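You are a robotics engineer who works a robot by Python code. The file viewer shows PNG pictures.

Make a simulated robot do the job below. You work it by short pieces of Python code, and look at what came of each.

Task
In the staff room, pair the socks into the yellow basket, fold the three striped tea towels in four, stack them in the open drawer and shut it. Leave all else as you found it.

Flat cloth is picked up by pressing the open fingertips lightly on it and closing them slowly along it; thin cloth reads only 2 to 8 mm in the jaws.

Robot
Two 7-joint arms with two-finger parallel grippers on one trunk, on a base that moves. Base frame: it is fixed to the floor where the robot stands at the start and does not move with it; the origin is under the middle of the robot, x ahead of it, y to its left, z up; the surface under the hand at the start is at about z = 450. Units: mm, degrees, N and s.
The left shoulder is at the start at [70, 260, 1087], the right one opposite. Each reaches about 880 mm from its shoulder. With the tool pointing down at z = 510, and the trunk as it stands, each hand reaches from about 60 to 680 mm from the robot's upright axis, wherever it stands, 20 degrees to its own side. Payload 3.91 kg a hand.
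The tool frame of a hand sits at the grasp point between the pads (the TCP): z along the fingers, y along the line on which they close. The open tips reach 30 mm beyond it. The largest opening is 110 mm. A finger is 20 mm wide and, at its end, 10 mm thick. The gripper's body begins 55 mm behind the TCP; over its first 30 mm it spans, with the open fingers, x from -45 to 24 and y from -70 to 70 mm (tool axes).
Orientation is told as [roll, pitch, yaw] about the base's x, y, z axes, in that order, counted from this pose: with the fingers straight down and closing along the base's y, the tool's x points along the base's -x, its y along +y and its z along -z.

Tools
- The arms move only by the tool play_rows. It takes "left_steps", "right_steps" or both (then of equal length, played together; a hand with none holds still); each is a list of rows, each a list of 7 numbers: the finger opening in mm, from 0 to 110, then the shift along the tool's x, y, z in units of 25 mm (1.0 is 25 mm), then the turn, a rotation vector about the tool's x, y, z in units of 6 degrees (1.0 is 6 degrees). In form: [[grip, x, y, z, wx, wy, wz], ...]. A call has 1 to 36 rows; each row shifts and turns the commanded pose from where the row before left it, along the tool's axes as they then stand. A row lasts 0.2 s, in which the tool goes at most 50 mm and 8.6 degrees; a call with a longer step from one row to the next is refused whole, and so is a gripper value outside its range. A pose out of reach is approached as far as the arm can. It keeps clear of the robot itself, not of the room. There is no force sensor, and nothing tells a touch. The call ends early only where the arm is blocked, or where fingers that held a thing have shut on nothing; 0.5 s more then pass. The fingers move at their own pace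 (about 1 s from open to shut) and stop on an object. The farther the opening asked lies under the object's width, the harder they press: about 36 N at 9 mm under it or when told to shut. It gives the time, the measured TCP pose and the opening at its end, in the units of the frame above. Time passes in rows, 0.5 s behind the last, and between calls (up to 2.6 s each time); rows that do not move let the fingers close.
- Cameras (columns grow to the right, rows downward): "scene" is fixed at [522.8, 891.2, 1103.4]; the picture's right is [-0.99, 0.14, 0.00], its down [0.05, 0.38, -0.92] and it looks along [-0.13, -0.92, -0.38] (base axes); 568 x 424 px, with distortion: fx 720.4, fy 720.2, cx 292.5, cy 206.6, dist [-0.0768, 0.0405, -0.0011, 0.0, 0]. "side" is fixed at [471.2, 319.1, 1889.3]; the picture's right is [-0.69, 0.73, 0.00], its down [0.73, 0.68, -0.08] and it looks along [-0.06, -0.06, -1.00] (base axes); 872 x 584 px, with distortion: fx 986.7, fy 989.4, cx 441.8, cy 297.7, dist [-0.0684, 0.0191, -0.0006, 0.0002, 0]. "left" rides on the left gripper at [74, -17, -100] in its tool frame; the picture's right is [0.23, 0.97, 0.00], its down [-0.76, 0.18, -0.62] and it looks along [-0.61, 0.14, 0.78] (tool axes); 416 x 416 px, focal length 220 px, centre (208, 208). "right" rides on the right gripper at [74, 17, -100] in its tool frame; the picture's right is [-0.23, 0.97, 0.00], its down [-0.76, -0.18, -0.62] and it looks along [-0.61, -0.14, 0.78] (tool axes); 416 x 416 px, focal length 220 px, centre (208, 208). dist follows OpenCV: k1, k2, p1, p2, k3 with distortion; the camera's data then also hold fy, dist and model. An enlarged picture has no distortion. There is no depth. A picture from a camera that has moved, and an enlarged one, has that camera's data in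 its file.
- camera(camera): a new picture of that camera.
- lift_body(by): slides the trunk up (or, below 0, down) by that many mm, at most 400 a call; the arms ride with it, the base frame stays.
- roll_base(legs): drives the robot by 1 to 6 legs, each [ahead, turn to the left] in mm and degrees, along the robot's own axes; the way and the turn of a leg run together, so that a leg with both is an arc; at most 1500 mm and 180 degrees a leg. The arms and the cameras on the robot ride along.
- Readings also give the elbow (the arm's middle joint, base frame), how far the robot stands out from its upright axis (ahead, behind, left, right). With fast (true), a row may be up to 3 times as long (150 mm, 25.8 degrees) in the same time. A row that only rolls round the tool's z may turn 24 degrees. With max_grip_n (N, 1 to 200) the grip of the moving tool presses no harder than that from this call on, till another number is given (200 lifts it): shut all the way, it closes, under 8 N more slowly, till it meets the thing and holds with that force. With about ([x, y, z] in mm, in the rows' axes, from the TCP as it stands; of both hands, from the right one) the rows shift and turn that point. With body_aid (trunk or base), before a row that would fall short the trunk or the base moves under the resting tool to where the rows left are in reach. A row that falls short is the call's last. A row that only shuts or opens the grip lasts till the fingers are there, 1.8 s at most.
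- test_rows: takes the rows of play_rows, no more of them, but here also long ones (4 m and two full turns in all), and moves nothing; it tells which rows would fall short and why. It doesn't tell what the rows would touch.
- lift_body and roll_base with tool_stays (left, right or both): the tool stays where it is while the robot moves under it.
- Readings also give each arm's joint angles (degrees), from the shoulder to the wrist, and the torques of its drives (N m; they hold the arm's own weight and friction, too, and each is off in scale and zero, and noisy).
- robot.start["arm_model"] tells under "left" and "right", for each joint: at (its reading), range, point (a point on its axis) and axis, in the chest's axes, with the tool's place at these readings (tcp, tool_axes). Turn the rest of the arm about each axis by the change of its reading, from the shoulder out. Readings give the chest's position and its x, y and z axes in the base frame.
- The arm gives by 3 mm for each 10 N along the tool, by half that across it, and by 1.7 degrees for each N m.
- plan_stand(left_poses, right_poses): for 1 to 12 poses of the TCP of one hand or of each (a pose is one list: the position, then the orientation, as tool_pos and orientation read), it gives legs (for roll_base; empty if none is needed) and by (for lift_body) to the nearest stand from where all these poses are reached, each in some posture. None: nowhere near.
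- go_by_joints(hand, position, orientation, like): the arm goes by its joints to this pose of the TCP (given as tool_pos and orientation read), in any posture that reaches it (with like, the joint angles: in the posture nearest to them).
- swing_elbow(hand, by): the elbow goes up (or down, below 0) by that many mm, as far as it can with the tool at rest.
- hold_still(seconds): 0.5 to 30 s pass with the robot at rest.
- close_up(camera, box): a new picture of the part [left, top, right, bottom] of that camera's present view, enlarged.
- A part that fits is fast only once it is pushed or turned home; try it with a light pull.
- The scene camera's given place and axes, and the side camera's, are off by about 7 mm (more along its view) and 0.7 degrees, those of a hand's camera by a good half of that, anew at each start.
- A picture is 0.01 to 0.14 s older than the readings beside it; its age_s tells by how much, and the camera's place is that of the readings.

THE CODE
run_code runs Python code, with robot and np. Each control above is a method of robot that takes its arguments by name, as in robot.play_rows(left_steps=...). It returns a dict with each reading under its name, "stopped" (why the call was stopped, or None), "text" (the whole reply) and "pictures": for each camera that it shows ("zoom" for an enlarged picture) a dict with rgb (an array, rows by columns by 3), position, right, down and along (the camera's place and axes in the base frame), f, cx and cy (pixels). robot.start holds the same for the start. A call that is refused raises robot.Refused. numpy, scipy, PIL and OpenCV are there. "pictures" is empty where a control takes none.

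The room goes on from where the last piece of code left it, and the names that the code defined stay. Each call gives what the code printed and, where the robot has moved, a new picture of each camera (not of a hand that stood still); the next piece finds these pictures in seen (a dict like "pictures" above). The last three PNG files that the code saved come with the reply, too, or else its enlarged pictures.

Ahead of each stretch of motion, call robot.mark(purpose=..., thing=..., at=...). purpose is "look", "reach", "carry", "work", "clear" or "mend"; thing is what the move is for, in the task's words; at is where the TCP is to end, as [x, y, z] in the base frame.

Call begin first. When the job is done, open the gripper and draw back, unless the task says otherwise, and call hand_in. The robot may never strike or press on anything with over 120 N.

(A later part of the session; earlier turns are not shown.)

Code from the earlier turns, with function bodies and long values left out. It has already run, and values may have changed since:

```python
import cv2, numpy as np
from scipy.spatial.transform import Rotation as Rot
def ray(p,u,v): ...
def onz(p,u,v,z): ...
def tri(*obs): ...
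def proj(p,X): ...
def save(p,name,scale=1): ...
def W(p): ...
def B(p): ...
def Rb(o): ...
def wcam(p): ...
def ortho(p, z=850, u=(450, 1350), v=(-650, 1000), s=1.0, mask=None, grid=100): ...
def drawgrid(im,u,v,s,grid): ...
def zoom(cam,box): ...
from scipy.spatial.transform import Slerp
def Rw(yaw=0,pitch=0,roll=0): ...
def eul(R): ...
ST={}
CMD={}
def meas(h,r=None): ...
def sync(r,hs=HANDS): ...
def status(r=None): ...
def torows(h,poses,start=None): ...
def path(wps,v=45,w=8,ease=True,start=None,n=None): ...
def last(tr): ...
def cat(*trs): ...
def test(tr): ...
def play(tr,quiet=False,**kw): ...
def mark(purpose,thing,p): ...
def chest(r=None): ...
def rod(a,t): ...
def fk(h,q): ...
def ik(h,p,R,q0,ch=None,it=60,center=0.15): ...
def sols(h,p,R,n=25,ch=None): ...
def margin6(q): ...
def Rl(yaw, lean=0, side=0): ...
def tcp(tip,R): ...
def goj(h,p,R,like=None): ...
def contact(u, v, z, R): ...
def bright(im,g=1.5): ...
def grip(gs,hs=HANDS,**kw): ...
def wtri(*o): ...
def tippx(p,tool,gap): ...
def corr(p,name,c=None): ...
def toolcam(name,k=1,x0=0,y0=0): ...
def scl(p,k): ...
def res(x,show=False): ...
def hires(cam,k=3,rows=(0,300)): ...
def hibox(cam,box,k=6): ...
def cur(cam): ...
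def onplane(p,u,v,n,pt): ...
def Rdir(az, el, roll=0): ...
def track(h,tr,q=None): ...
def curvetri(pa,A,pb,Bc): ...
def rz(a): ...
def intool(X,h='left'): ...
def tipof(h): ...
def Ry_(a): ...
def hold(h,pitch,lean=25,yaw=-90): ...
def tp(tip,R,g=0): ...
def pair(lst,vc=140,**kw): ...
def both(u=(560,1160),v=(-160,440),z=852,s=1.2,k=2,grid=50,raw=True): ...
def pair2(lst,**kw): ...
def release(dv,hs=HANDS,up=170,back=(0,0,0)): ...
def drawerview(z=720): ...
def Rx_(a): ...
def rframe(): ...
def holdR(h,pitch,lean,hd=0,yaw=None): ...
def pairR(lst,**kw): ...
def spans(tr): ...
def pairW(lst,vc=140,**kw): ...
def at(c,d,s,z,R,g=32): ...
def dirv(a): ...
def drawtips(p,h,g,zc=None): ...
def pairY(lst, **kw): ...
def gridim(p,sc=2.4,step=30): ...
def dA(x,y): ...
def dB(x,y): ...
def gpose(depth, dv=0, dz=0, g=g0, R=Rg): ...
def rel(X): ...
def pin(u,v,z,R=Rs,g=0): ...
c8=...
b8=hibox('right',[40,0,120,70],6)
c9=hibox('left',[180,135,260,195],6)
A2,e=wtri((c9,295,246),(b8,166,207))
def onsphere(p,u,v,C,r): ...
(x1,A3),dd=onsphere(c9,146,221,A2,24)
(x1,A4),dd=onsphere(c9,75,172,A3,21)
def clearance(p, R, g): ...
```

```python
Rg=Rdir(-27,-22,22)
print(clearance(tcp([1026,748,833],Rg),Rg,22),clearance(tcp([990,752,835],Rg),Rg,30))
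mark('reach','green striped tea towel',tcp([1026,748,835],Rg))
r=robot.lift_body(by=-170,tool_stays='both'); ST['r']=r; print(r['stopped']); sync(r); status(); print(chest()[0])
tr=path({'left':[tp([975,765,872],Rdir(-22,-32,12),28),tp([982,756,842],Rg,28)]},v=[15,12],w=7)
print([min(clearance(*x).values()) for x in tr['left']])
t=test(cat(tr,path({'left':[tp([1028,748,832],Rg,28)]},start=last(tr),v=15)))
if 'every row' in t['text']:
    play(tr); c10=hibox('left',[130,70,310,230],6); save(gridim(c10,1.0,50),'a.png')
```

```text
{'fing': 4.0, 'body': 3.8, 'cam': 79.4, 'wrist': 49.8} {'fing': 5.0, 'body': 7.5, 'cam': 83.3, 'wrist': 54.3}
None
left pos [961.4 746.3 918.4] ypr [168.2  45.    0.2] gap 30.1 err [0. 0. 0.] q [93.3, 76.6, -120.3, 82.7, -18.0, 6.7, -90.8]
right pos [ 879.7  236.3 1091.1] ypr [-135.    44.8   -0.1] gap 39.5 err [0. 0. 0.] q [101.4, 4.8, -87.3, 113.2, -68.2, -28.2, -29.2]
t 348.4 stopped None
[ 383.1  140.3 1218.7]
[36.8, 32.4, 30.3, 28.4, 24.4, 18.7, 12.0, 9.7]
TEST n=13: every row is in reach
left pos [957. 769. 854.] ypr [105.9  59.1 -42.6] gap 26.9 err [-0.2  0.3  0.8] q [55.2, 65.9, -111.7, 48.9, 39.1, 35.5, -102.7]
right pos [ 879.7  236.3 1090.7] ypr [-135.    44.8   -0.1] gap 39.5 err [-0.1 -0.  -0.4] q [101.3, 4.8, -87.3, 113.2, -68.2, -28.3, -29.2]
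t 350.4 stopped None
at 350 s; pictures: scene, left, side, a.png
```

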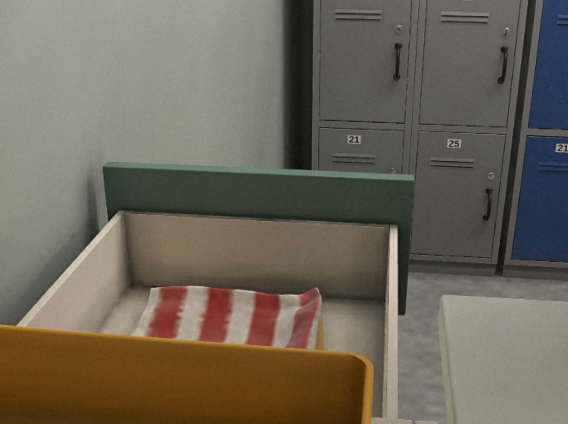

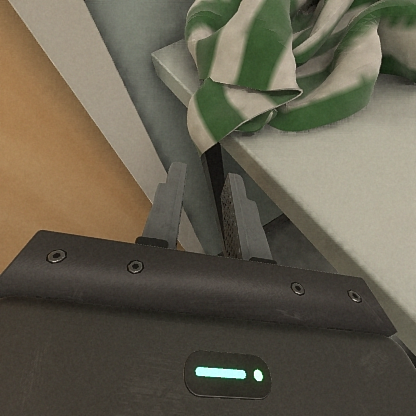

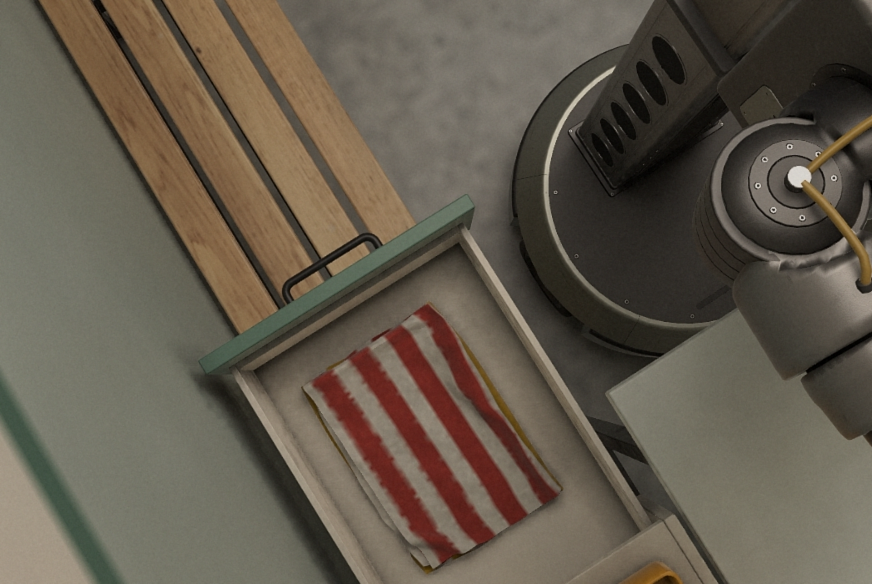

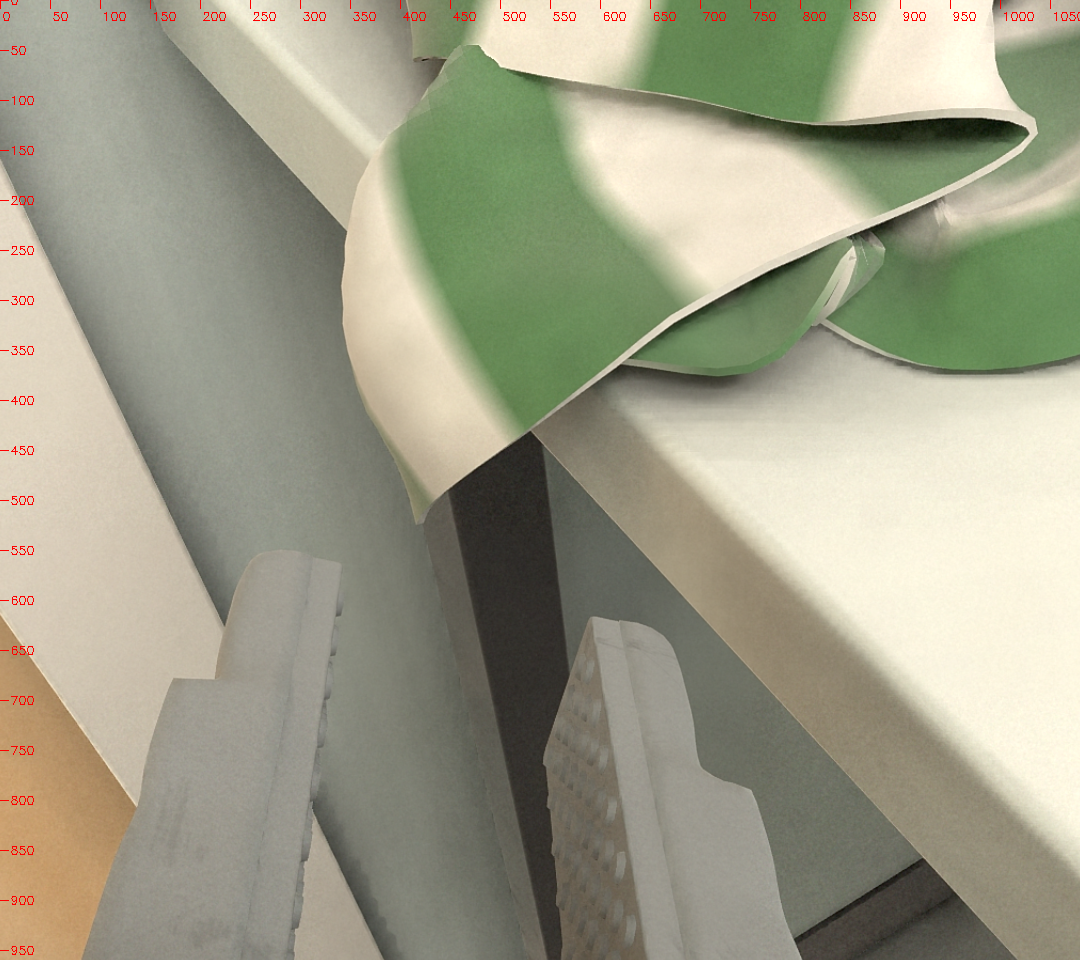

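```python
for n,A_,C_ in (('a1',(452,268),(880,212)),('a2',(295,246),(710,293)),('a3',(146,221),(523,435)),('a4',(75,172),(435,500)),('corner',(68,150),(418,524))):
    print(n,wtri((c9,*A_),(c10,*C_)))
print('G1/W2'); curvetri(c10,[(400,450),(365,385)],c9,[(75,172),(73,140),(71,100),(72,70),(78,40)])
print('W2/G3'); curvetri(c10,[(470,360),(430,290),(400,200),(392,150)],c9,[(146,221),(140,160),(147,100),(158,50),(170,0),(180,-30)])
print('edge top',W(onz(c10,655,440,850)),W(onz(c10,1000,790,850)))
for z in (815,820,825,830): print(z,W(onz(c10,530,430,z)))
```

```text
a1 (array([989.6, 692. , 865.6]), [0.1, 0.1])
a2 (array([992.7, 713.9, 864.3]), [1.1, 1.1])
a3 (array([1000.8,  733.6,  849.5]), [0.1, 0.1])
a4 (array([1013.3,  741.9,  833. ]), [0.3, 0.3])
corner (array([1020.8,  742. ,  821.9]), [0.1, 0.1])
G1/W2
(400, 450) [ 72.7 134.2] (array([1017.6,  743.2,  839.8]), [0.0, 0.0])
(365, 385) [71.4 87.6] (array([1022.1,  744.1,  848.1]), [0.0, 0.0])
W2/G3
(470, 360) [140.  159.7] (array([1008. ,  735.5,  857. ]), [0.0, 0.0])
(430, 290) [155.6  60.9] (array([1023.8,  732.1,  855.2]), [0.0, 0.0])
(400, 200) [169.4   2.3] (array([1028.7,  731.6,  864.8]), [0.1, 0.1])
(392, 150) [166.7  13.8] (array([1022.1,  734.2,  875.8]), [0.0, 0.0])
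edge top [989.9 722.  850. ] [931.9 722.3 850. ]
815 [1032.7  716.1  815. ]
820 [1028.1  718.5  820. ]
825 [1023.5  720.8  825. ]
830 [1018.9  723.2  830. ]
at 350 s; pictures: none, as the robot has not moved
```

```python
Rg=Rdir(-34,-20,5); yl=Rg[:,1]*np.sign(Rg[1,1])
def gp(u,v,z,g=18): return tp(np.array([u,v,z])+yl*g/2,Rg,g)
tr=path({'left':[gp(998,738,829),gp(1016,736.5,828.5),gp(1033,738.5,831)]},v=[12,8,7],w=6)
print([clearance(*x) for x in tr['left']][-5:]); print(min(min(clearance(*x).values()) for x in tr['left']), clearance(*gp(1033,743,833,0)))
t=test(tr)
if 'every row' in t['text'] and min(min(clearance(*x).values()) for x in tr['left'])>2.5:
    play(tr); c11=hibox('left',[130,90,310,250],5); save(drawtips(c11,'left',18),'a.png')
```

```text
[{'fing': 4.0, 'body': 10.6, 'cam': 90.2, 'wrist': 59.5}, {'fing': 3.8, 'body': 10.3, 'cam': 90.1, 'wrist': 59.3}, {'fing': 4.2, 'body': 10.8, 'cam': 90.7, 'wrist': 59.8}, {'fing': 5.1, 'body': 11.9, 'cam': 92.2, 'wrist': 60.9}, {'fing': 5.8, 'body': 12.7, 'cam': 93.2, 'wrist': 61.7}]
3.8 {'fing': 10.3, 'body': 10.6, 'cam': 92.3, 'wrist': 59.3}
TEST n=9: every row is in reach
left pos [1013.6  760.6  843.1] ypr [131.3  69.2 -13.9] gap 17.8 err [-1.2 -1.   1.1] q [52.2, 46.4, -77.6, 11.1, -1.3, 68.1, -119.4]
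right pos [ 879.8  236.3 1090.5] ypr [-135.    44.8   -0.2] gap 39.5 err [ 0.1  0.  -0.6] q [101.5, 4.8, -87.2, 113.2, -68.3, -28.1, -29.1]
t 352.8 stopped None
at 353 s; pictures: scene, left, side, a.png
```

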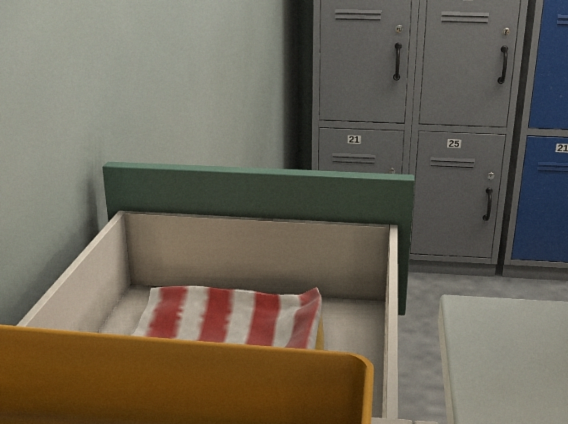

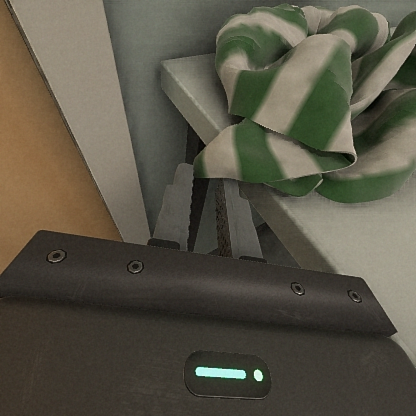

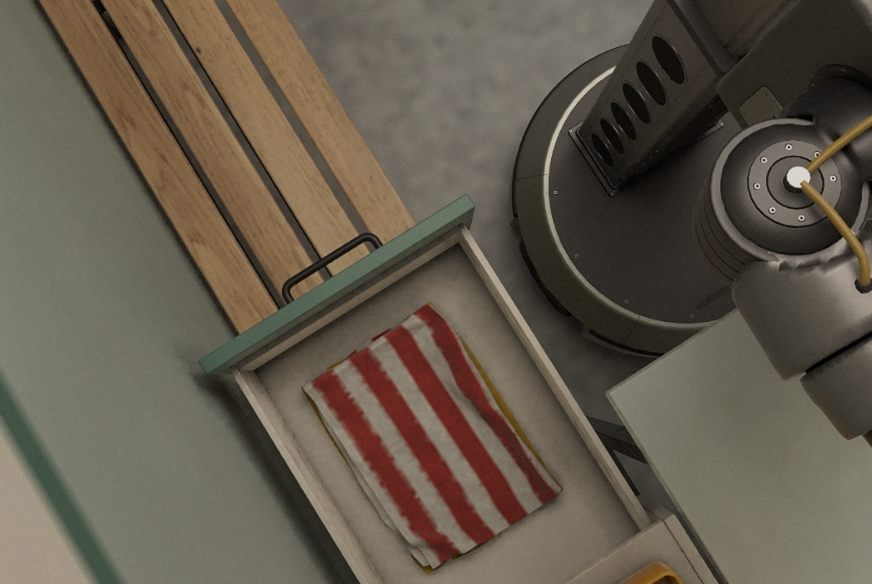

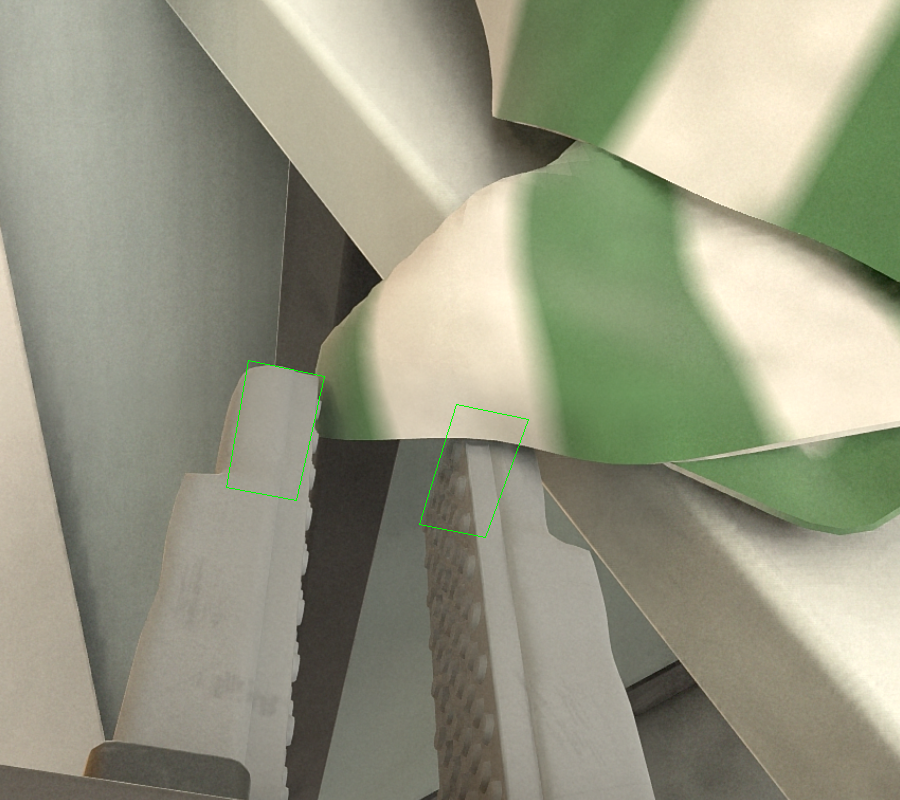

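```python
p,R=meas('left')
A2=W(onz(c11,795,440,864)); print('a2',A2)
(x1,x2),dd=onsphere(c11,560,457,A2,25); print('a3',x1,x2,dd,rel(x1),rel(x2)); A3=x2
(x1,x2),dd=onsphere(c11,385,438,A3,22); print('a4',x1,x2,dd,rel(x1),rel(x2)); A4=x2
(x1,x2),dd=onsphere(c11,315,432,A4,13); print('corner',x1,x2,dd,rel(x1),rel(x2))
for az,el,ro in ((-24,-12,50),(-20,-10,60),(-15,-10,75),(-12,-10,85),(-28,-12,40)):
    R2=Rdir(az,el,ro); y2=R2[:,1]*np.sign(R2[1,1]+R2[2,1]); pad=np.array([1044,740,830.])
    print((az,el,ro),y2.round(2),[clearance(*tp(pad+y2*g/2,R2,g)) for g in (34,0)])
```

```text
a2 [999.4 717.8 864. ]
a3 [1013.   738.   856.3] [1013.   738.   856.3] -28.48283216238451 [18.2 17.5  6.7] [18.2 17.5  6.7]
a4 [1020.3  758.   861.9] [1029.2  750.3  847.8] 84.27591889131872 [19.9 -3.4  0.1] [10.8 -1.1 15.9]
corner [1028.7  761.   855.1] [1038.9  753.8  839.9] 96.56759603618048 [ 14.6 -10.2   7.4] [ 4.8 -8.9 24.3]
(-24, -12, 50) [0.4 0.5 0.8] [{'fing': 5.2, 'body': 6.0, 'cam': 52.1, 'wrist': 24.5}, {'fing': 5.2, 'body': 6.3, 'cam': 36.6, 'wrist': 10.3}]
(-20, -10, 60) [0.3 0.4 0.8] [{'fing': 5.4, 'body': 9.6, 'cam': 37.1, 'wrist': 9.2}, {'fing': 5.4, 'body': 9.3, 'cam': 21.0, 'wrist': 2.1}]
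(-15, -10, 75) [0.2 0.2 0.9] [{'fing': 6.5, 'body': 10.1, 'cam': 21.4, 'wrist': -0.4}, {'fing': 6.5, 'body': 10.1, 'cam': 5.1, 'wrist': -1.3}]
(-12, -10, 85) [0.2 0.1 1. ] [{'fing': 7.7, 'body': 11.1, 'cam': 13.1, 'wrist': -3.8}, {'fing': 7.7, 'body': 11.1, 'cam': -3.6, 'wrist': -3.4}]
(-28, -12, 40) [0.5 0.6 0.6] [{'fing': 5.4, 'body': 9.1, 'cam': 64.6, 'wrist': 39.5}, {'fing': 5.4, 'body': -1.3, 'cam': 49.6, 'wrist': 24.7}]
at 353 s; pictures: none, as the robot has not moved
```

```python
R2=Rdir(-24,-15,52); y2=R2[:,1]*np.sign(R2[1,1]+R2[2,1])
Rm=Rdir(-29,-18,20); ym=Rm[:,1]*np.sign(Rm[1,1]+Rm[2,1])
tr=path({'left':[tp(np.array([1032,741,829.])+ym*15,Rm,32),tp(np.array([1040,741,832.])+y2*16,R2,32)]},v=[6,6],w=6)
for x in tr['left']: print(clearance(x[0],x[1],32),x[2])
print(clearance(tr['left'][-1][0],R2,0))
t=test(tr)
```

```text
{'fing': 1.7, 'body': 13.3, 'cam': 91.6, 'wrist': 61.4} 32
{'fing': 4.3, 'body': 12.2, 'cam': 87.8, 'wrist': 59.7} 32
{'fing': 5.7, 'body': 9.1, 'cam': 82.9, 'wrist': 55.7} 32
{'fing': 6.3, 'body': 5.8, 'cam': 78.2, 'wrist': 52.3} 32
{'fing': 7.1, 'body': 5.8, 'cam': 73.5, 'wrist': 48.6} 32
{'fing': 7.7, 'body': 6.4, 'cam': 68.6, 'wrist': 43.5} 32
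{'fing': 7.7, 'body': 7.1, 'cam': 63.6, 'wrist': 38.6} 32
{'fing': 7.0, 'body': 7.6, 'cam': 58.3, 'wrist': 32.0} 32
{'fing': 6.4, 'body': 7.7, 'cam': 55.6, 'wrist': 28.8} 32
{'fing': 14.0, 'body': 7.7, 'cam': 55.6, 'wrist': 28.8}
TEST n=9: every row is in reach
at 353 s; pictures: scene, side
```

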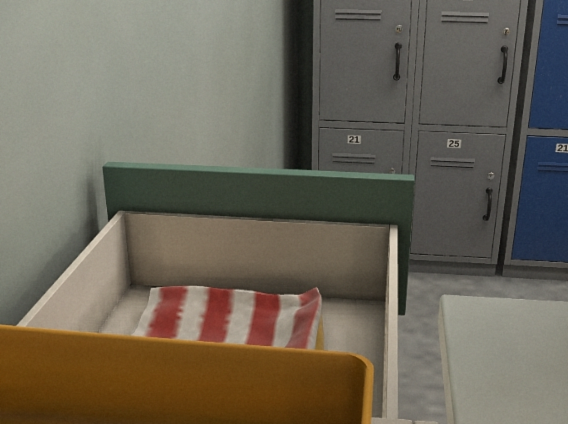

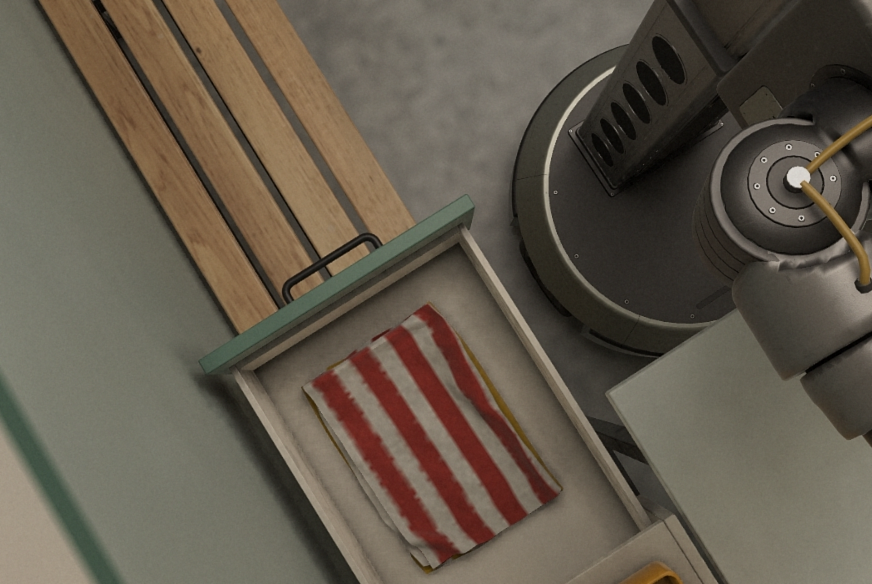

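```python
tr['left'][0]=(tr['left'][0][0],tr['left'][0][1],23)
play(tr); c11=hibox('left',[130,90,310,250],5); save(drawtips(c11,'left',32),'a.png')
b8=hibox('right',[40,0,120,70],6); save(b8['rgb'],'b.png',1.5)
```

```text
left pos [1020.1  760.5  851.2] ypr [ 77.5  36.3 -71.3] gap 31.8 err [-0.4  0.  -0.7] q [45.1, 55.2, -80.3, 34.8, 23.5, 44.6, -145.5]
right pos [ 879.8  236.3 1090.4] ypr [-135.    44.8   -0.1] gap 39.5 err [ 0.1  0.  -0.7] q [101.5, 4.8, -87.2, 113.2, -68.3, -28.1, -29.1]
t 355.0 stopped None
at 355 s; pictures: scene, left, side, a.png, b.png
```

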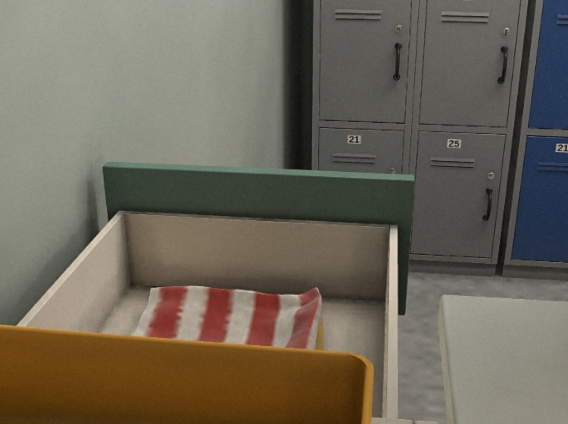

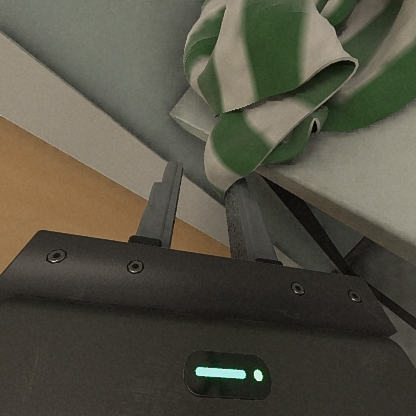

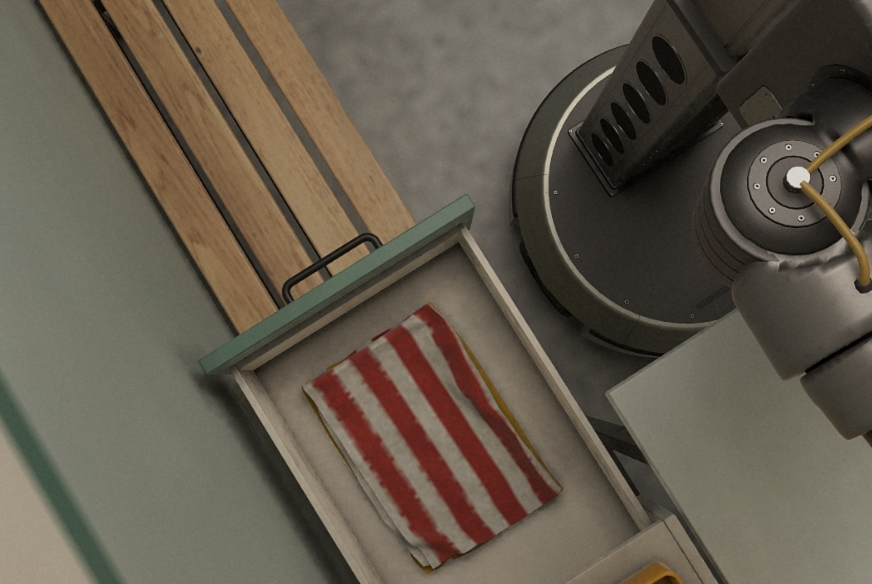

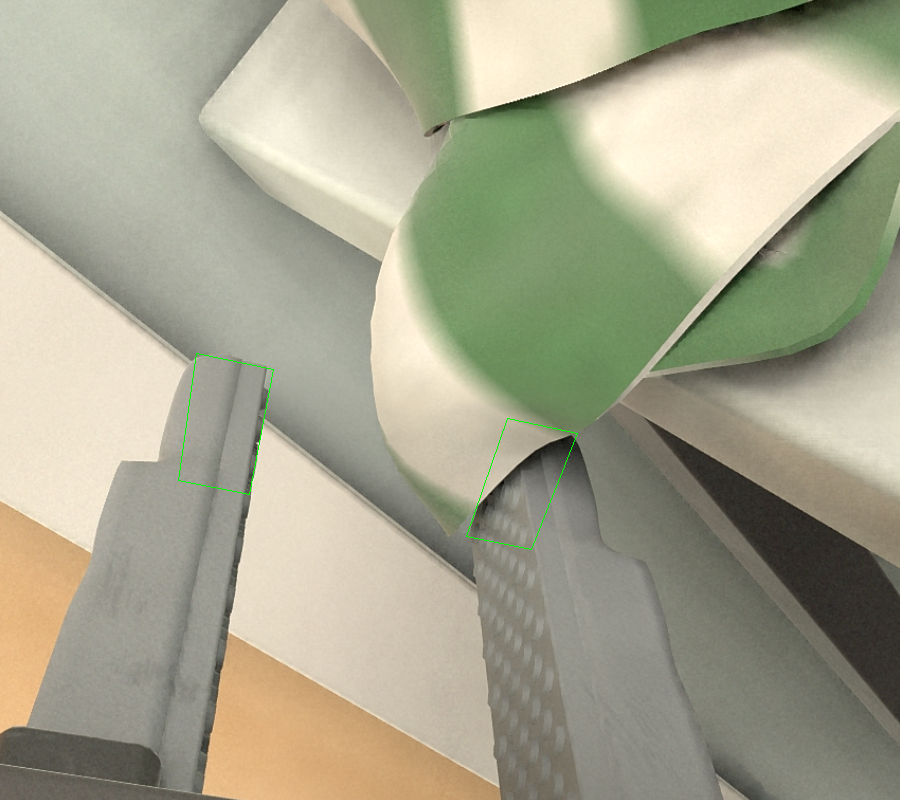

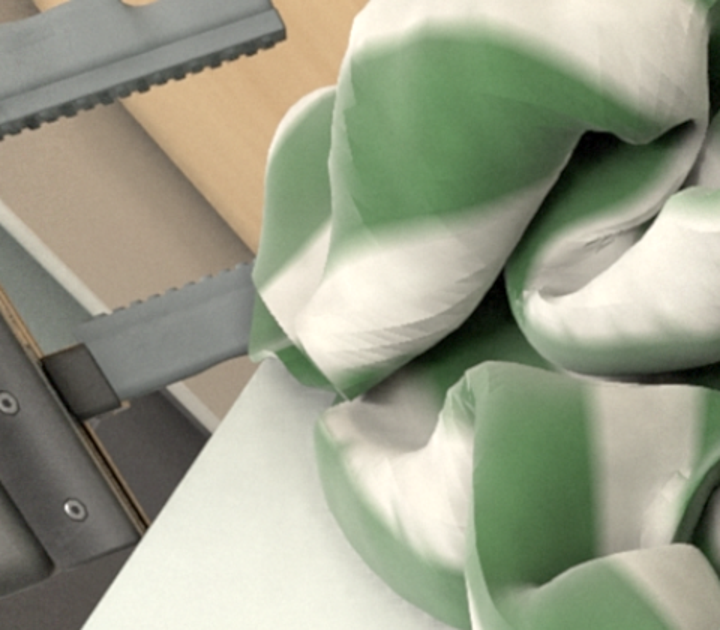

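```python
p,R=meas('left')
def ontool(pic,u,v,axis,val):
    o,d=ray(pic,u,v); o2=rel(W(o)); d2=R.T@(W(o+d)-W(o)); return (o2+d2*(val-o2[axis])/d2[axis]).round(1)
A2=W(onz(c11,712,293,864)); print('a2',A2,rel(A2))
(x1,x2),dd=onsphere(c11,572,436,A2,25); print('a3',x1,x2,dd,rel(x1),rel(x2)); A3=x2
(x1,x2),dd=onsphere(c11,472,512,A3,22); print('a4',x1,x2,dd,rel(x1),rel(x2)); A4=x2
(x1,x2),dd=onsphere(c11,450,536,A4,14); print('corner',x1,x2,dd,rel(x1),rel(x2))
for n,uv in (('a3',(572,436)),('mid',(520,465)),('a4',(472,512)),('corner',(450,536))):
    print(n,[ontool(c11,*uv,1,y).tolist() for y in (13,10,7)])
```

```text
a2 [997.6 717.4 864. ] [45.4 20.6 -6.4]
a3 [987.5 737.1 875.7] [1012.4  732.9  851. ] 312.24357661565955 [ 38.7   6.6 -26. ] [23.  16.7  4. ]
a4 [1002.   746.4  864.9] [1027.   746.   841.2] 296.82255518487 [ 22.4   4.2 -14. ] [ 4.2 11.6 14.3]
corner [1017.4  749.9  850.5] [1036.8  750.4  832.1] 179.17111888722502 [8.4 6.8 1.9] [-6.2 12.1 23.6]
a3 [[28.8, 13.0, -7.2], [33.5, 10.0, -16.1], [38.1, 7.0, -25.1]]
mid [[16.8, 13.0, 6.2], [22.6, 10.0, -4.0], [28.5, 7.0, -14.2]]
a4 [[0.8, 13.0, 19.6], [8.1, 10.0, 8.1], [15.5, 7.0, -3.4]]
corner [[-8.5, 13.0, 26.9], [-0.3, 10.0, 14.7], [7.9, 7.0, 2.5]]
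at 355 s; pictures: none, as the robot has not moved
```

```python
p0,R0=CMD['left']
rows=[((0,0,0),16),((1,0,1.5),16),((3,1,4),14),((4,2,5),0),((4,2,5),0)]
tr={'left':[(p0+R0@np.array(d,float),R0,g) for d,g in rows]}
print([clearance(x[0],x[1],g) for x,g in zip(tr['left'],(32,26,20,16,0))])
t=test(tr)
if 'every row' in t['text']:
    play(tr); c11=hibox('left',[130,90,310,250],5); save(c11['rgb'],'a.png')
```

```text
[{'fing': 6.4, 'body': 7.7, 'cam': 55.6, 'wrist': 28.8}, {'fing': 6.4, 'body': 6.3, 'cam': 55.1, 'wrist': 28.1}, {'fing': 4.8, 'body': 3.3, 'cam': 53.5, 'wrist': 26.2}, {'fing': 4.1, 'body': 1.6, 'cam': 52.3, 'wrist': 25.0}, {'fing': 8.0, 'body': 1.6, 'cam': 52.3, 'wrist': 25.0}]
TEST n=5: every row is in reach
left pos [1023.   754.8  851.4] ypr [ 77.5  36.4 -71.3] gap 1.8 err [-0.4  0.4 -0.1] q [45.4, 55.5, -81.0, 36.4, 23.5, 43.2, -145.6]
right pos [ 879.9  236.2 1090.4] ypr [-135.    44.8   -0.1] gap 39.5 err [ 0.1 -0.1 -0.7] q [101.5, 4.8, -87.2, 113.2, -68.3, -28.1, -29.1]
t 356.7 stopped None
at 357 s; pictures: scene, left, side, a.png
```

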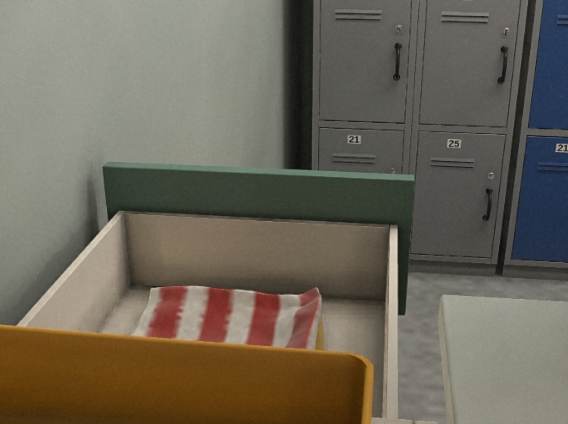

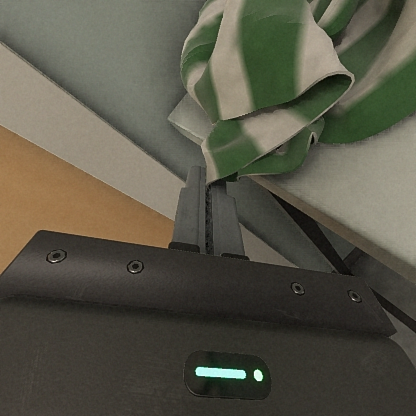

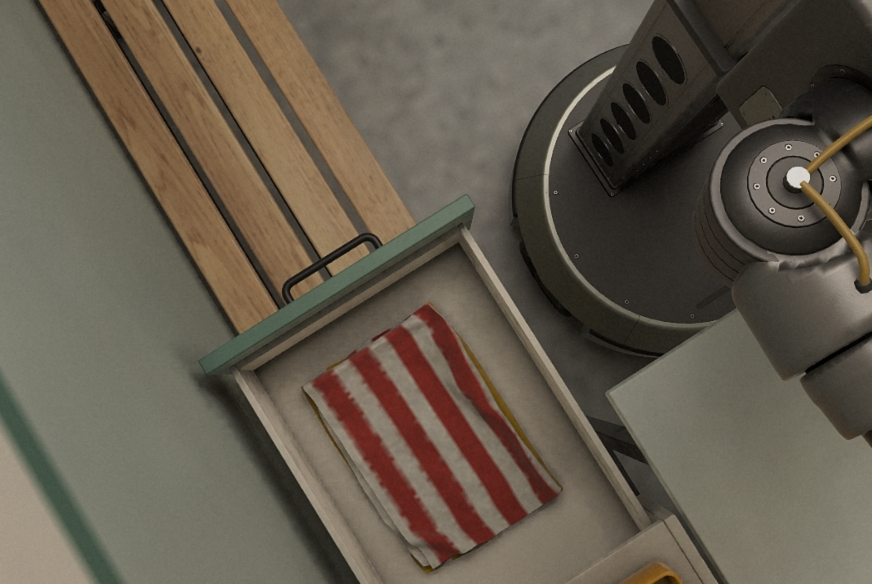

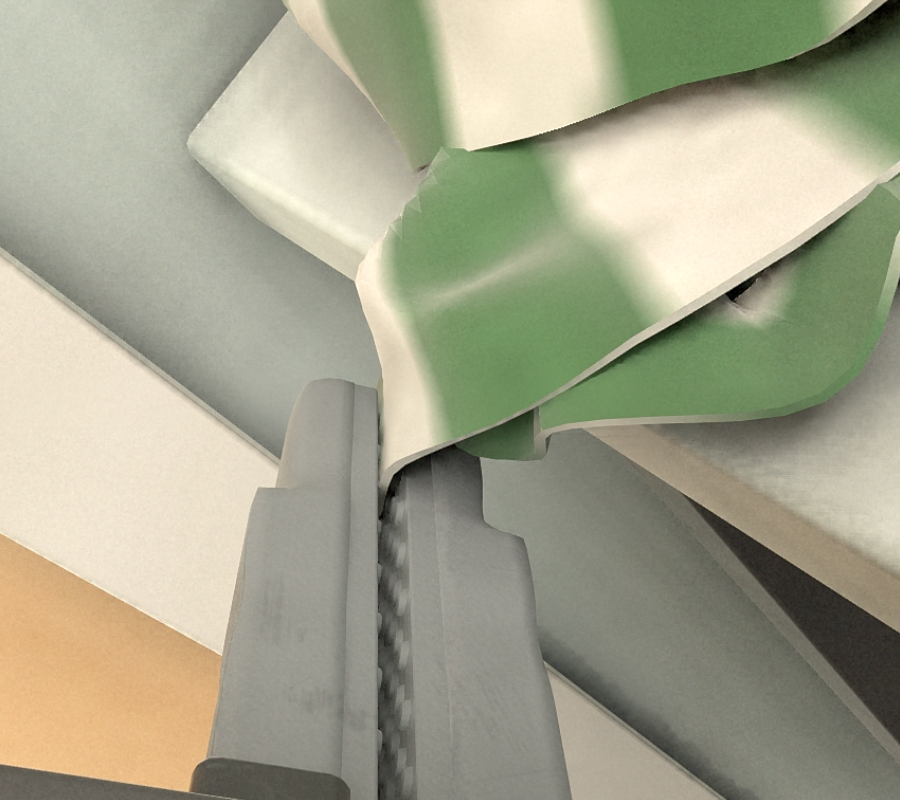

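```python
RH=Rdir(-20,-18,70); tipH=np.array([935,260,1470.]); dzT=168
RRo=Rdir(28,0,180); pRo=np.array([750,115,1160.])
L=[tp([1046,748,880],Rdir(-23,-18,52)),tp([1030,690,975],Rdir(-15,-28,55)),tp([1005,570,1120],Rdir(-10,-30,60)),tp([965,400,1240],Rdir(-15,-22,66)),tp(tipH-[0,0,dzT],RH)]
Rr=[(CMD['right'][0]+[-5,-4,0],CMD['right'][1],44),([845,205,1075],Rdir(40,-35,25),44),([800,165,1045],Rdir(34,-20,75),44),([765,130,1010],Rdir(30,-6,130),44),(pRo-[0,0,dzT],RRo,44)]
tr=path({'left':L,'right':Rr},v=[18,32,40,40,35],w=8.3); t=test(tr)
o=track('right',tr); print(o[-1]); o=track('left',tr); print(o[-1])
```

```text
TEST n=27: right hand would fall short: row 11, 12, 13, 14, 15, 16, 17, 18, 19, 20 (row 11: the arm would meet the robot's body; short by 7.0 mm and 5.0 degrees; another posture of the arm reaches the last pose; with body_aid the robot looks for a place from which the rows are in reach)
(array([  45.4,   13.7,  -88.5,  144. ,  -84. , -115. ,  149.5]), np.float64(78.48253855449475), np.float64(0.0), array([ 722.2, -178.3,  954.4]))
(array([136.6,  33.6, -97.7, 134.2, -67.2, -31.3, -75.9]), np.float64(3.058441168408765e-13), np.float64(9.803706789124902), array([ 682.1,  585. , 1455.6]))
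at 357 s; pictures: scene, side
```

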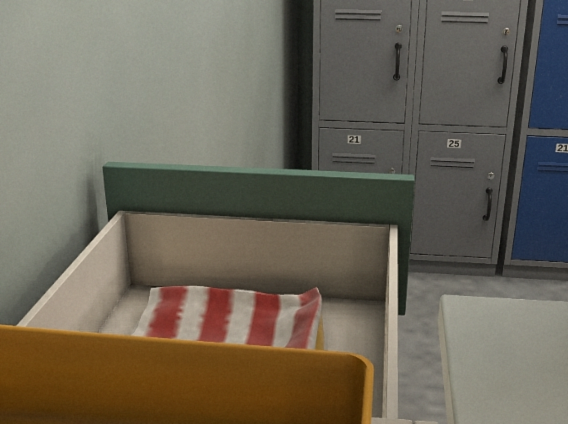

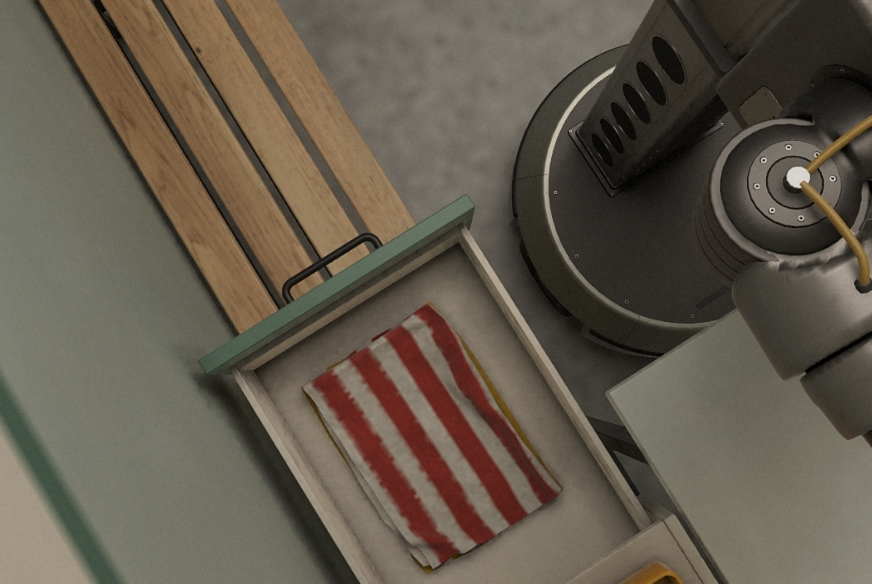

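```python
print([ (j['range']) for j in robot.start['arm_model']['right']['joints']] if 'joints' in robot.start['arm_model']['right'] else robot.start['arm_model']['right'].keys())
for p in ([780,110,1160],[870,190,1205]):
  for az in (15,35):
    for ro in (0,180):
        print(p,az,ro)
        for s_ in sols('right',np.array(p)-[0,0,dzT],Rdir(az,5,ro),n=12)[:3]: print('   ',s_[0],round(s_[1]),s_[2])
```

```text
dict_keys(['at', 'range', 'point', 'axis', 'slides', 'tcp', 'tool_axes'])
[780, 110, 1160] 15 0
[780, 110, 1160] 15 180
    [ -8.7   4.1 -59.8 133.8  46.3 -16.7 -29.3] 10 [ 412.1 -120.5  839.6]
[780, 110, 1160] 35 0
[780, 110, 1160] 35 180
    [ -8.6  14.3 -42.7 136.4  11.2 -25.6  -1.2] 8 [ 421.4 -193.2  845.9]
    [-19.4  -4.2 -17.7 136.5 -22.  -25.5   1.4] 8 [357.1 -83.  851.8]
[870, 190, 1205] 15 0
[870, 190, 1205] 15 180
    [ 11.4  -7.9 -62.2 118.9  55.5 -26.1 -28.5] 15 [541.4 -40.4 856.1]
[870, 190, 1205] 35 0
    [  94.1   -4.8 -125.6  122.5  -65.9 -110.     9. ] 5 [ 829.3  -61.2 1225.7]
    [  38.8   14.8  -86.6  122.9   56.3  -38.3 -172. ] 0 [ 690.1 -185.8  926.8]
[870, 190, 1205] 35 180
    [ 11.7   3.1 -49.  123.7  17.4 -35.4  -0.3] 20 [ 551.3 -116.7  849.9]
at 357 s; pictures: none, as the robot has not moved
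```

```python
ok=False
for pRo,RRo in (([800,30,1095],Rdir(55,-28,0)),([810,20,1095],Rdir(55,-35,0)),([830,20,1095],Rdir(60,-35,0))):
    p0,R0=CMD['right']; pRo=np.array(pRo,float)
    sl=Slerp([0,1],Rot.from_matrix([R0,RRo]))
    Rr=[(p0+(pRo-p0)*f,sl(f).as_matrix(),44) for f in (0.04,0.3,0.7,0.95,1)]
    tr=path({'left':L,'right':Rr},v=[18,32,40,40,35],w=8.3); t=test(tr); print(track('right',tr)[-1])
    if 'every row' in t['text']: ok=True; break
```

```text
TEST n=22: right hand would fall short: row 13, 14, 15, 16, 17, 19 (row 13: joint 4 at its end (1 is at the shoulder); short by 8.0 mm and 1.0 degrees; the last pose is in reach with the trunk moved by 100.0 mm; with body_aid the robot looks for a place from which the rows are in reach)
(array([ 91.5,  53.7, -87.5, 144. , -38.6, -33.9, -63.6]), np.float64(66.75375389498052), np.float64(0.0), array([ 704.4, -405.4, 1224.9]))
TEST n=22: right hand would fall short: row 15, 16, 18 (row 15: joint 3, 4 at its end (1 is at the shoulder); short by 9.0 mm and 0.0 degrees; the last pose is in reach with the trunk moved by -100.0 mm; with body_aid the robot looks for a place from which the rows are in reach)
(array([ 98.7,  51.7, -89.2, 144. , -46.2, -26.1, -55.8]), np.float64(36.35408250913183), np.float64(0.0), array([ 711.5, -396.2, 1256.4]))
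TEST n=22: every row is in reach
(array([ 91.5,  53.2, -81.6, 141.1, -46. , -17.4, -66.5]), np.float64(4.3730518504326775e-13), np.float64(2.8964326900893127), array([ 706.7, -403.2, 1228. ]))
at 357 s; pictures: scene, side
```

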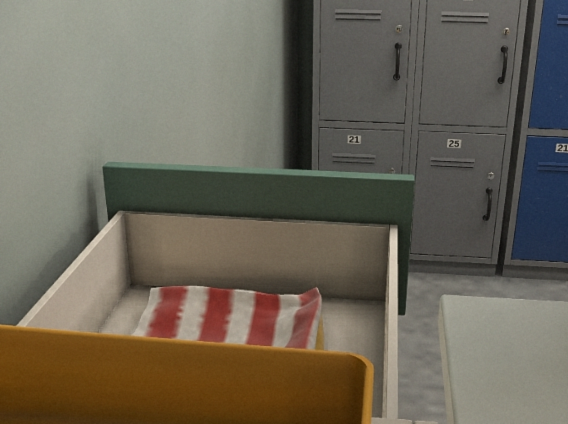

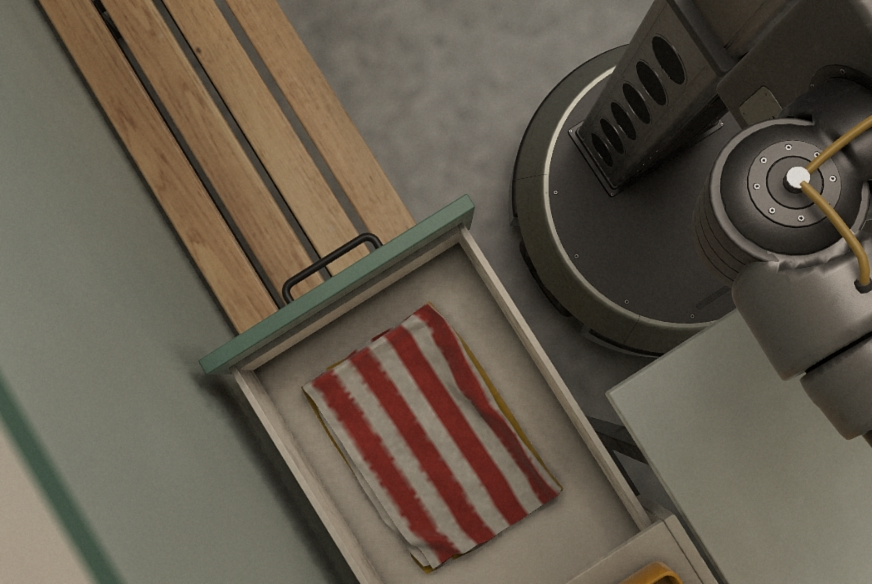

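```python
for pRo,RRo in (([890,20,1085],Rdir(72,-18,0)),([890,20,1085],Rdir(72,-24,0)),([830,20,1095],Rdir(60,-35,0))):
    p0,R0=CMD['right']; pRo=np.array(pRo,float)
    sl=Slerp([0,1],Rot.from_matrix([R0,RRo]))
    Rr=[(p0+(pRo-p0)*f,sl(f).as_matrix(),44) for f in (0.04,0.3,0.7,0.95,1)]
    tr=path({'left':L,'right':Rr},v=[18,32,40,40,35],w=8.3); t=test(tr); o=track('right',tr); print(o[-1], min(x[3][1] for x in o))
    if 'every row' in t['text']: break
if 'every row' in t['text']:
    mark('work','green striped tea towel',tcp(tipH,RH)); play(tr)
    r=robot.lift_body(by=dzT); ST['r']=r; print(r['stopped']); sync(r)
    ST['r']=robot.hold_still(seconds=1.5); status(); print(chest()[0],tipof('left'))
    G1=hires('right',3); G1l=hires('left',2); save(G1['rgb'],'a.png'); save(G1l['rgb'],'b.png')
```

```text
TEST n=22: every row is in reach
(array([  68.1,   55.6,  -69.2,  122.6,  -27.4,    3.1, -100.4]), np.float64(1.7022385282277162e-13), np.float64(21.3824517152176), array([ 680.3, -414.7, 1138.6])) -414.76379933474084
left pos [ 907.4  268.4 1310.1] ypr [ 76.4  18.8 -70.6] gap 1.8 err [-0.7 -1.4 -1.2] q [134.4, 33.5, -94.2, 134.3, -70.3, -30.9, -75.6]
right pos [ 890.4   18.8 1083.3] ypr [-107.7   72.     0.7] gap 43.8 err [ 0.4 -1.2 -1.7] q [71.4, 56.5, -74.6, 122.9, -24.0, 2.8, -100.3]
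t 362.1 stopped None
None
left pos [ 907.   268.1 1477.5] ypr [ 76.3  18.7 -71. ] gap 1.8 err [-0.6 -0.1  0.8] q [134.5, 33.3, -94.5, 134.6, -70.4, -31.5, -75.2]
right pos [ 890.2   18.4 1251.5] ypr [-107.7   72.     0.8] gap 43.8 err [-0.9 -0.2  0.6] q [71.3, 56.5, -74.3, 122.9, -24.2, 2.8, -100.2]
t 366.4 stopped None
[ 383.2  139.8 1384.3] [ 934.4  258.4 1467.4]
at 368 s; pictures: scene, right, left, side, a.png, b.png
```

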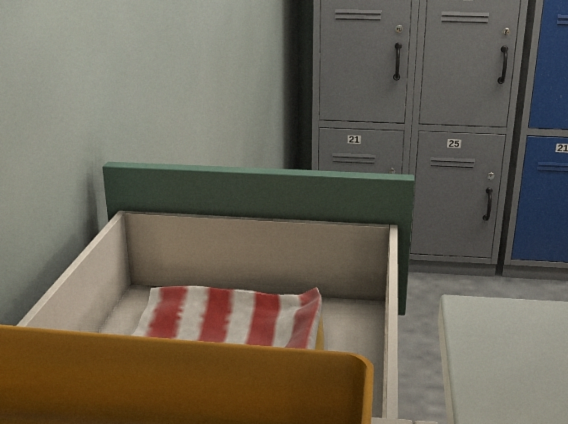

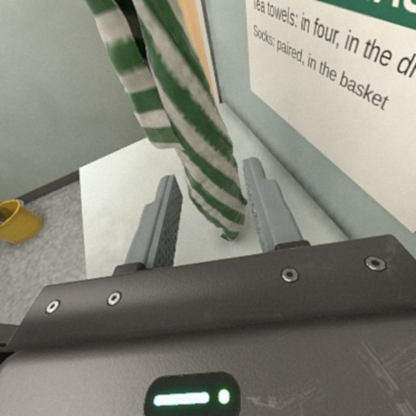

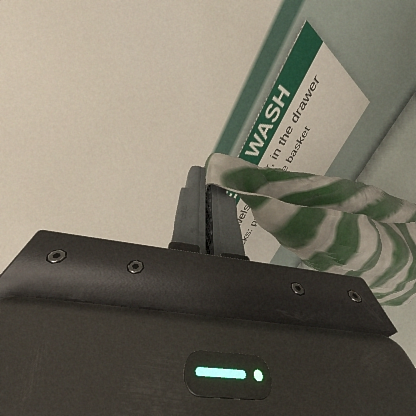

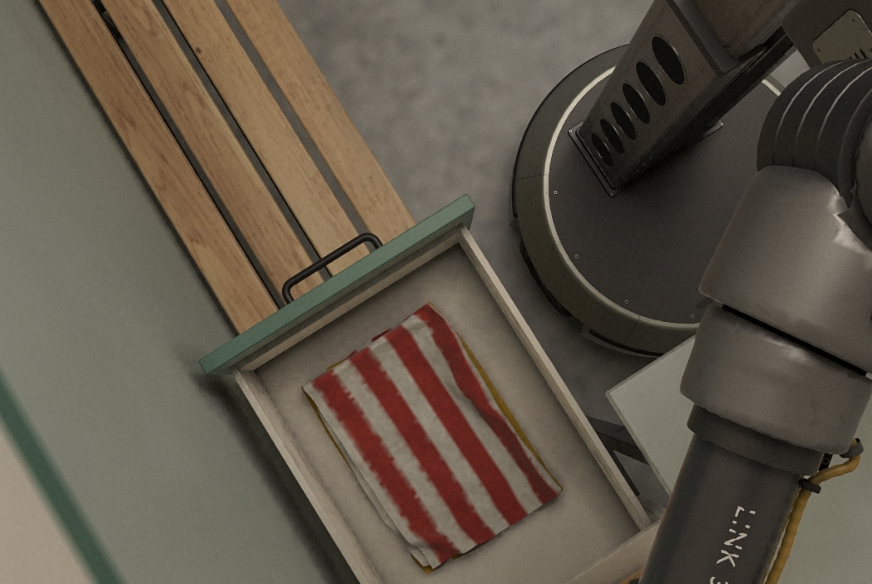

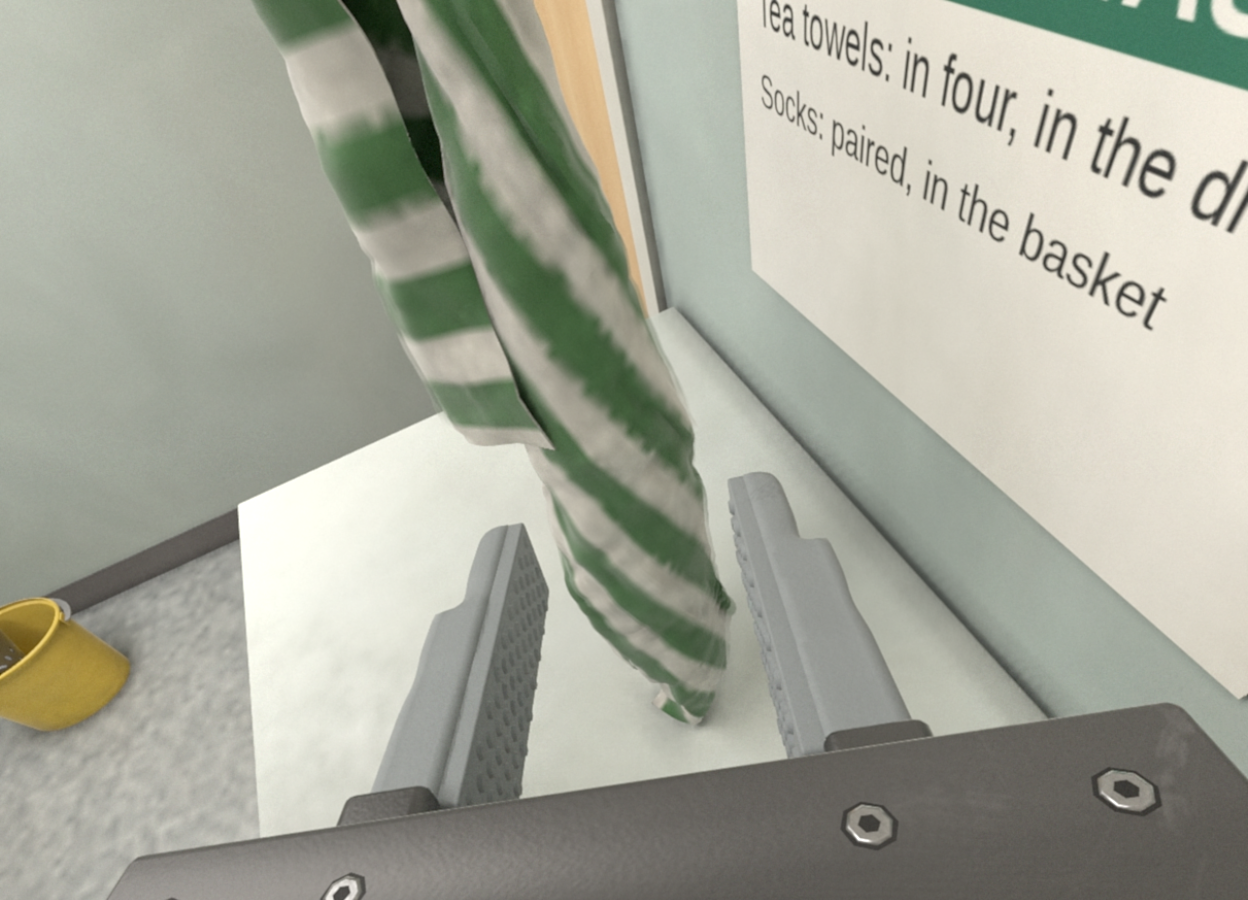

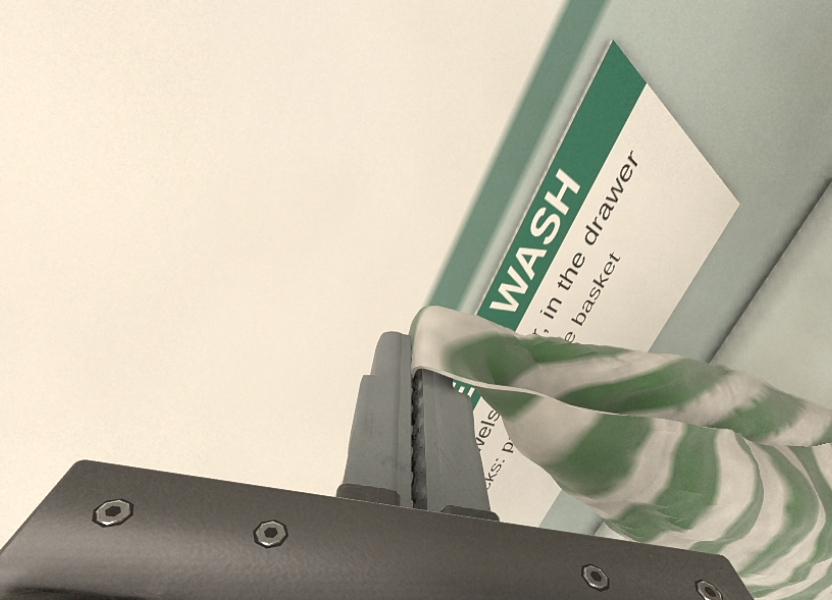

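```python
G2=hibox('right',[90,20,230,170],6); save(gridim(G2,1.2,50),'a.png')
tl=tipof('left')
for r_ in (310,325,340,350):
    (x1,x2),dd=onsphere(G1,552,447,tl,r_); print(r_,x1,x2,dd)
print(W(wcam(G1)['position']) if False else wcam(G1)['position'])
```

```text
310 [ 885.3   -8.7 1317.9] [ 899.8  168.9 1172.6] 13219.703155799092
325 [ 883.   -36.4 1340.6] [ 902.   196.6 1150. ] 22744.703155799092
340 [ 881.1  -59.6 1359.6] [ 903.9  219.8 1131. ] 32719.703155799092
350 [ 880.   -73.7 1371. ] [ 905.1  233.9 1119.5] 39619.70315579909
[ 881.8  -51.7 1353.1]
at 371 s; pictures: a.png
```

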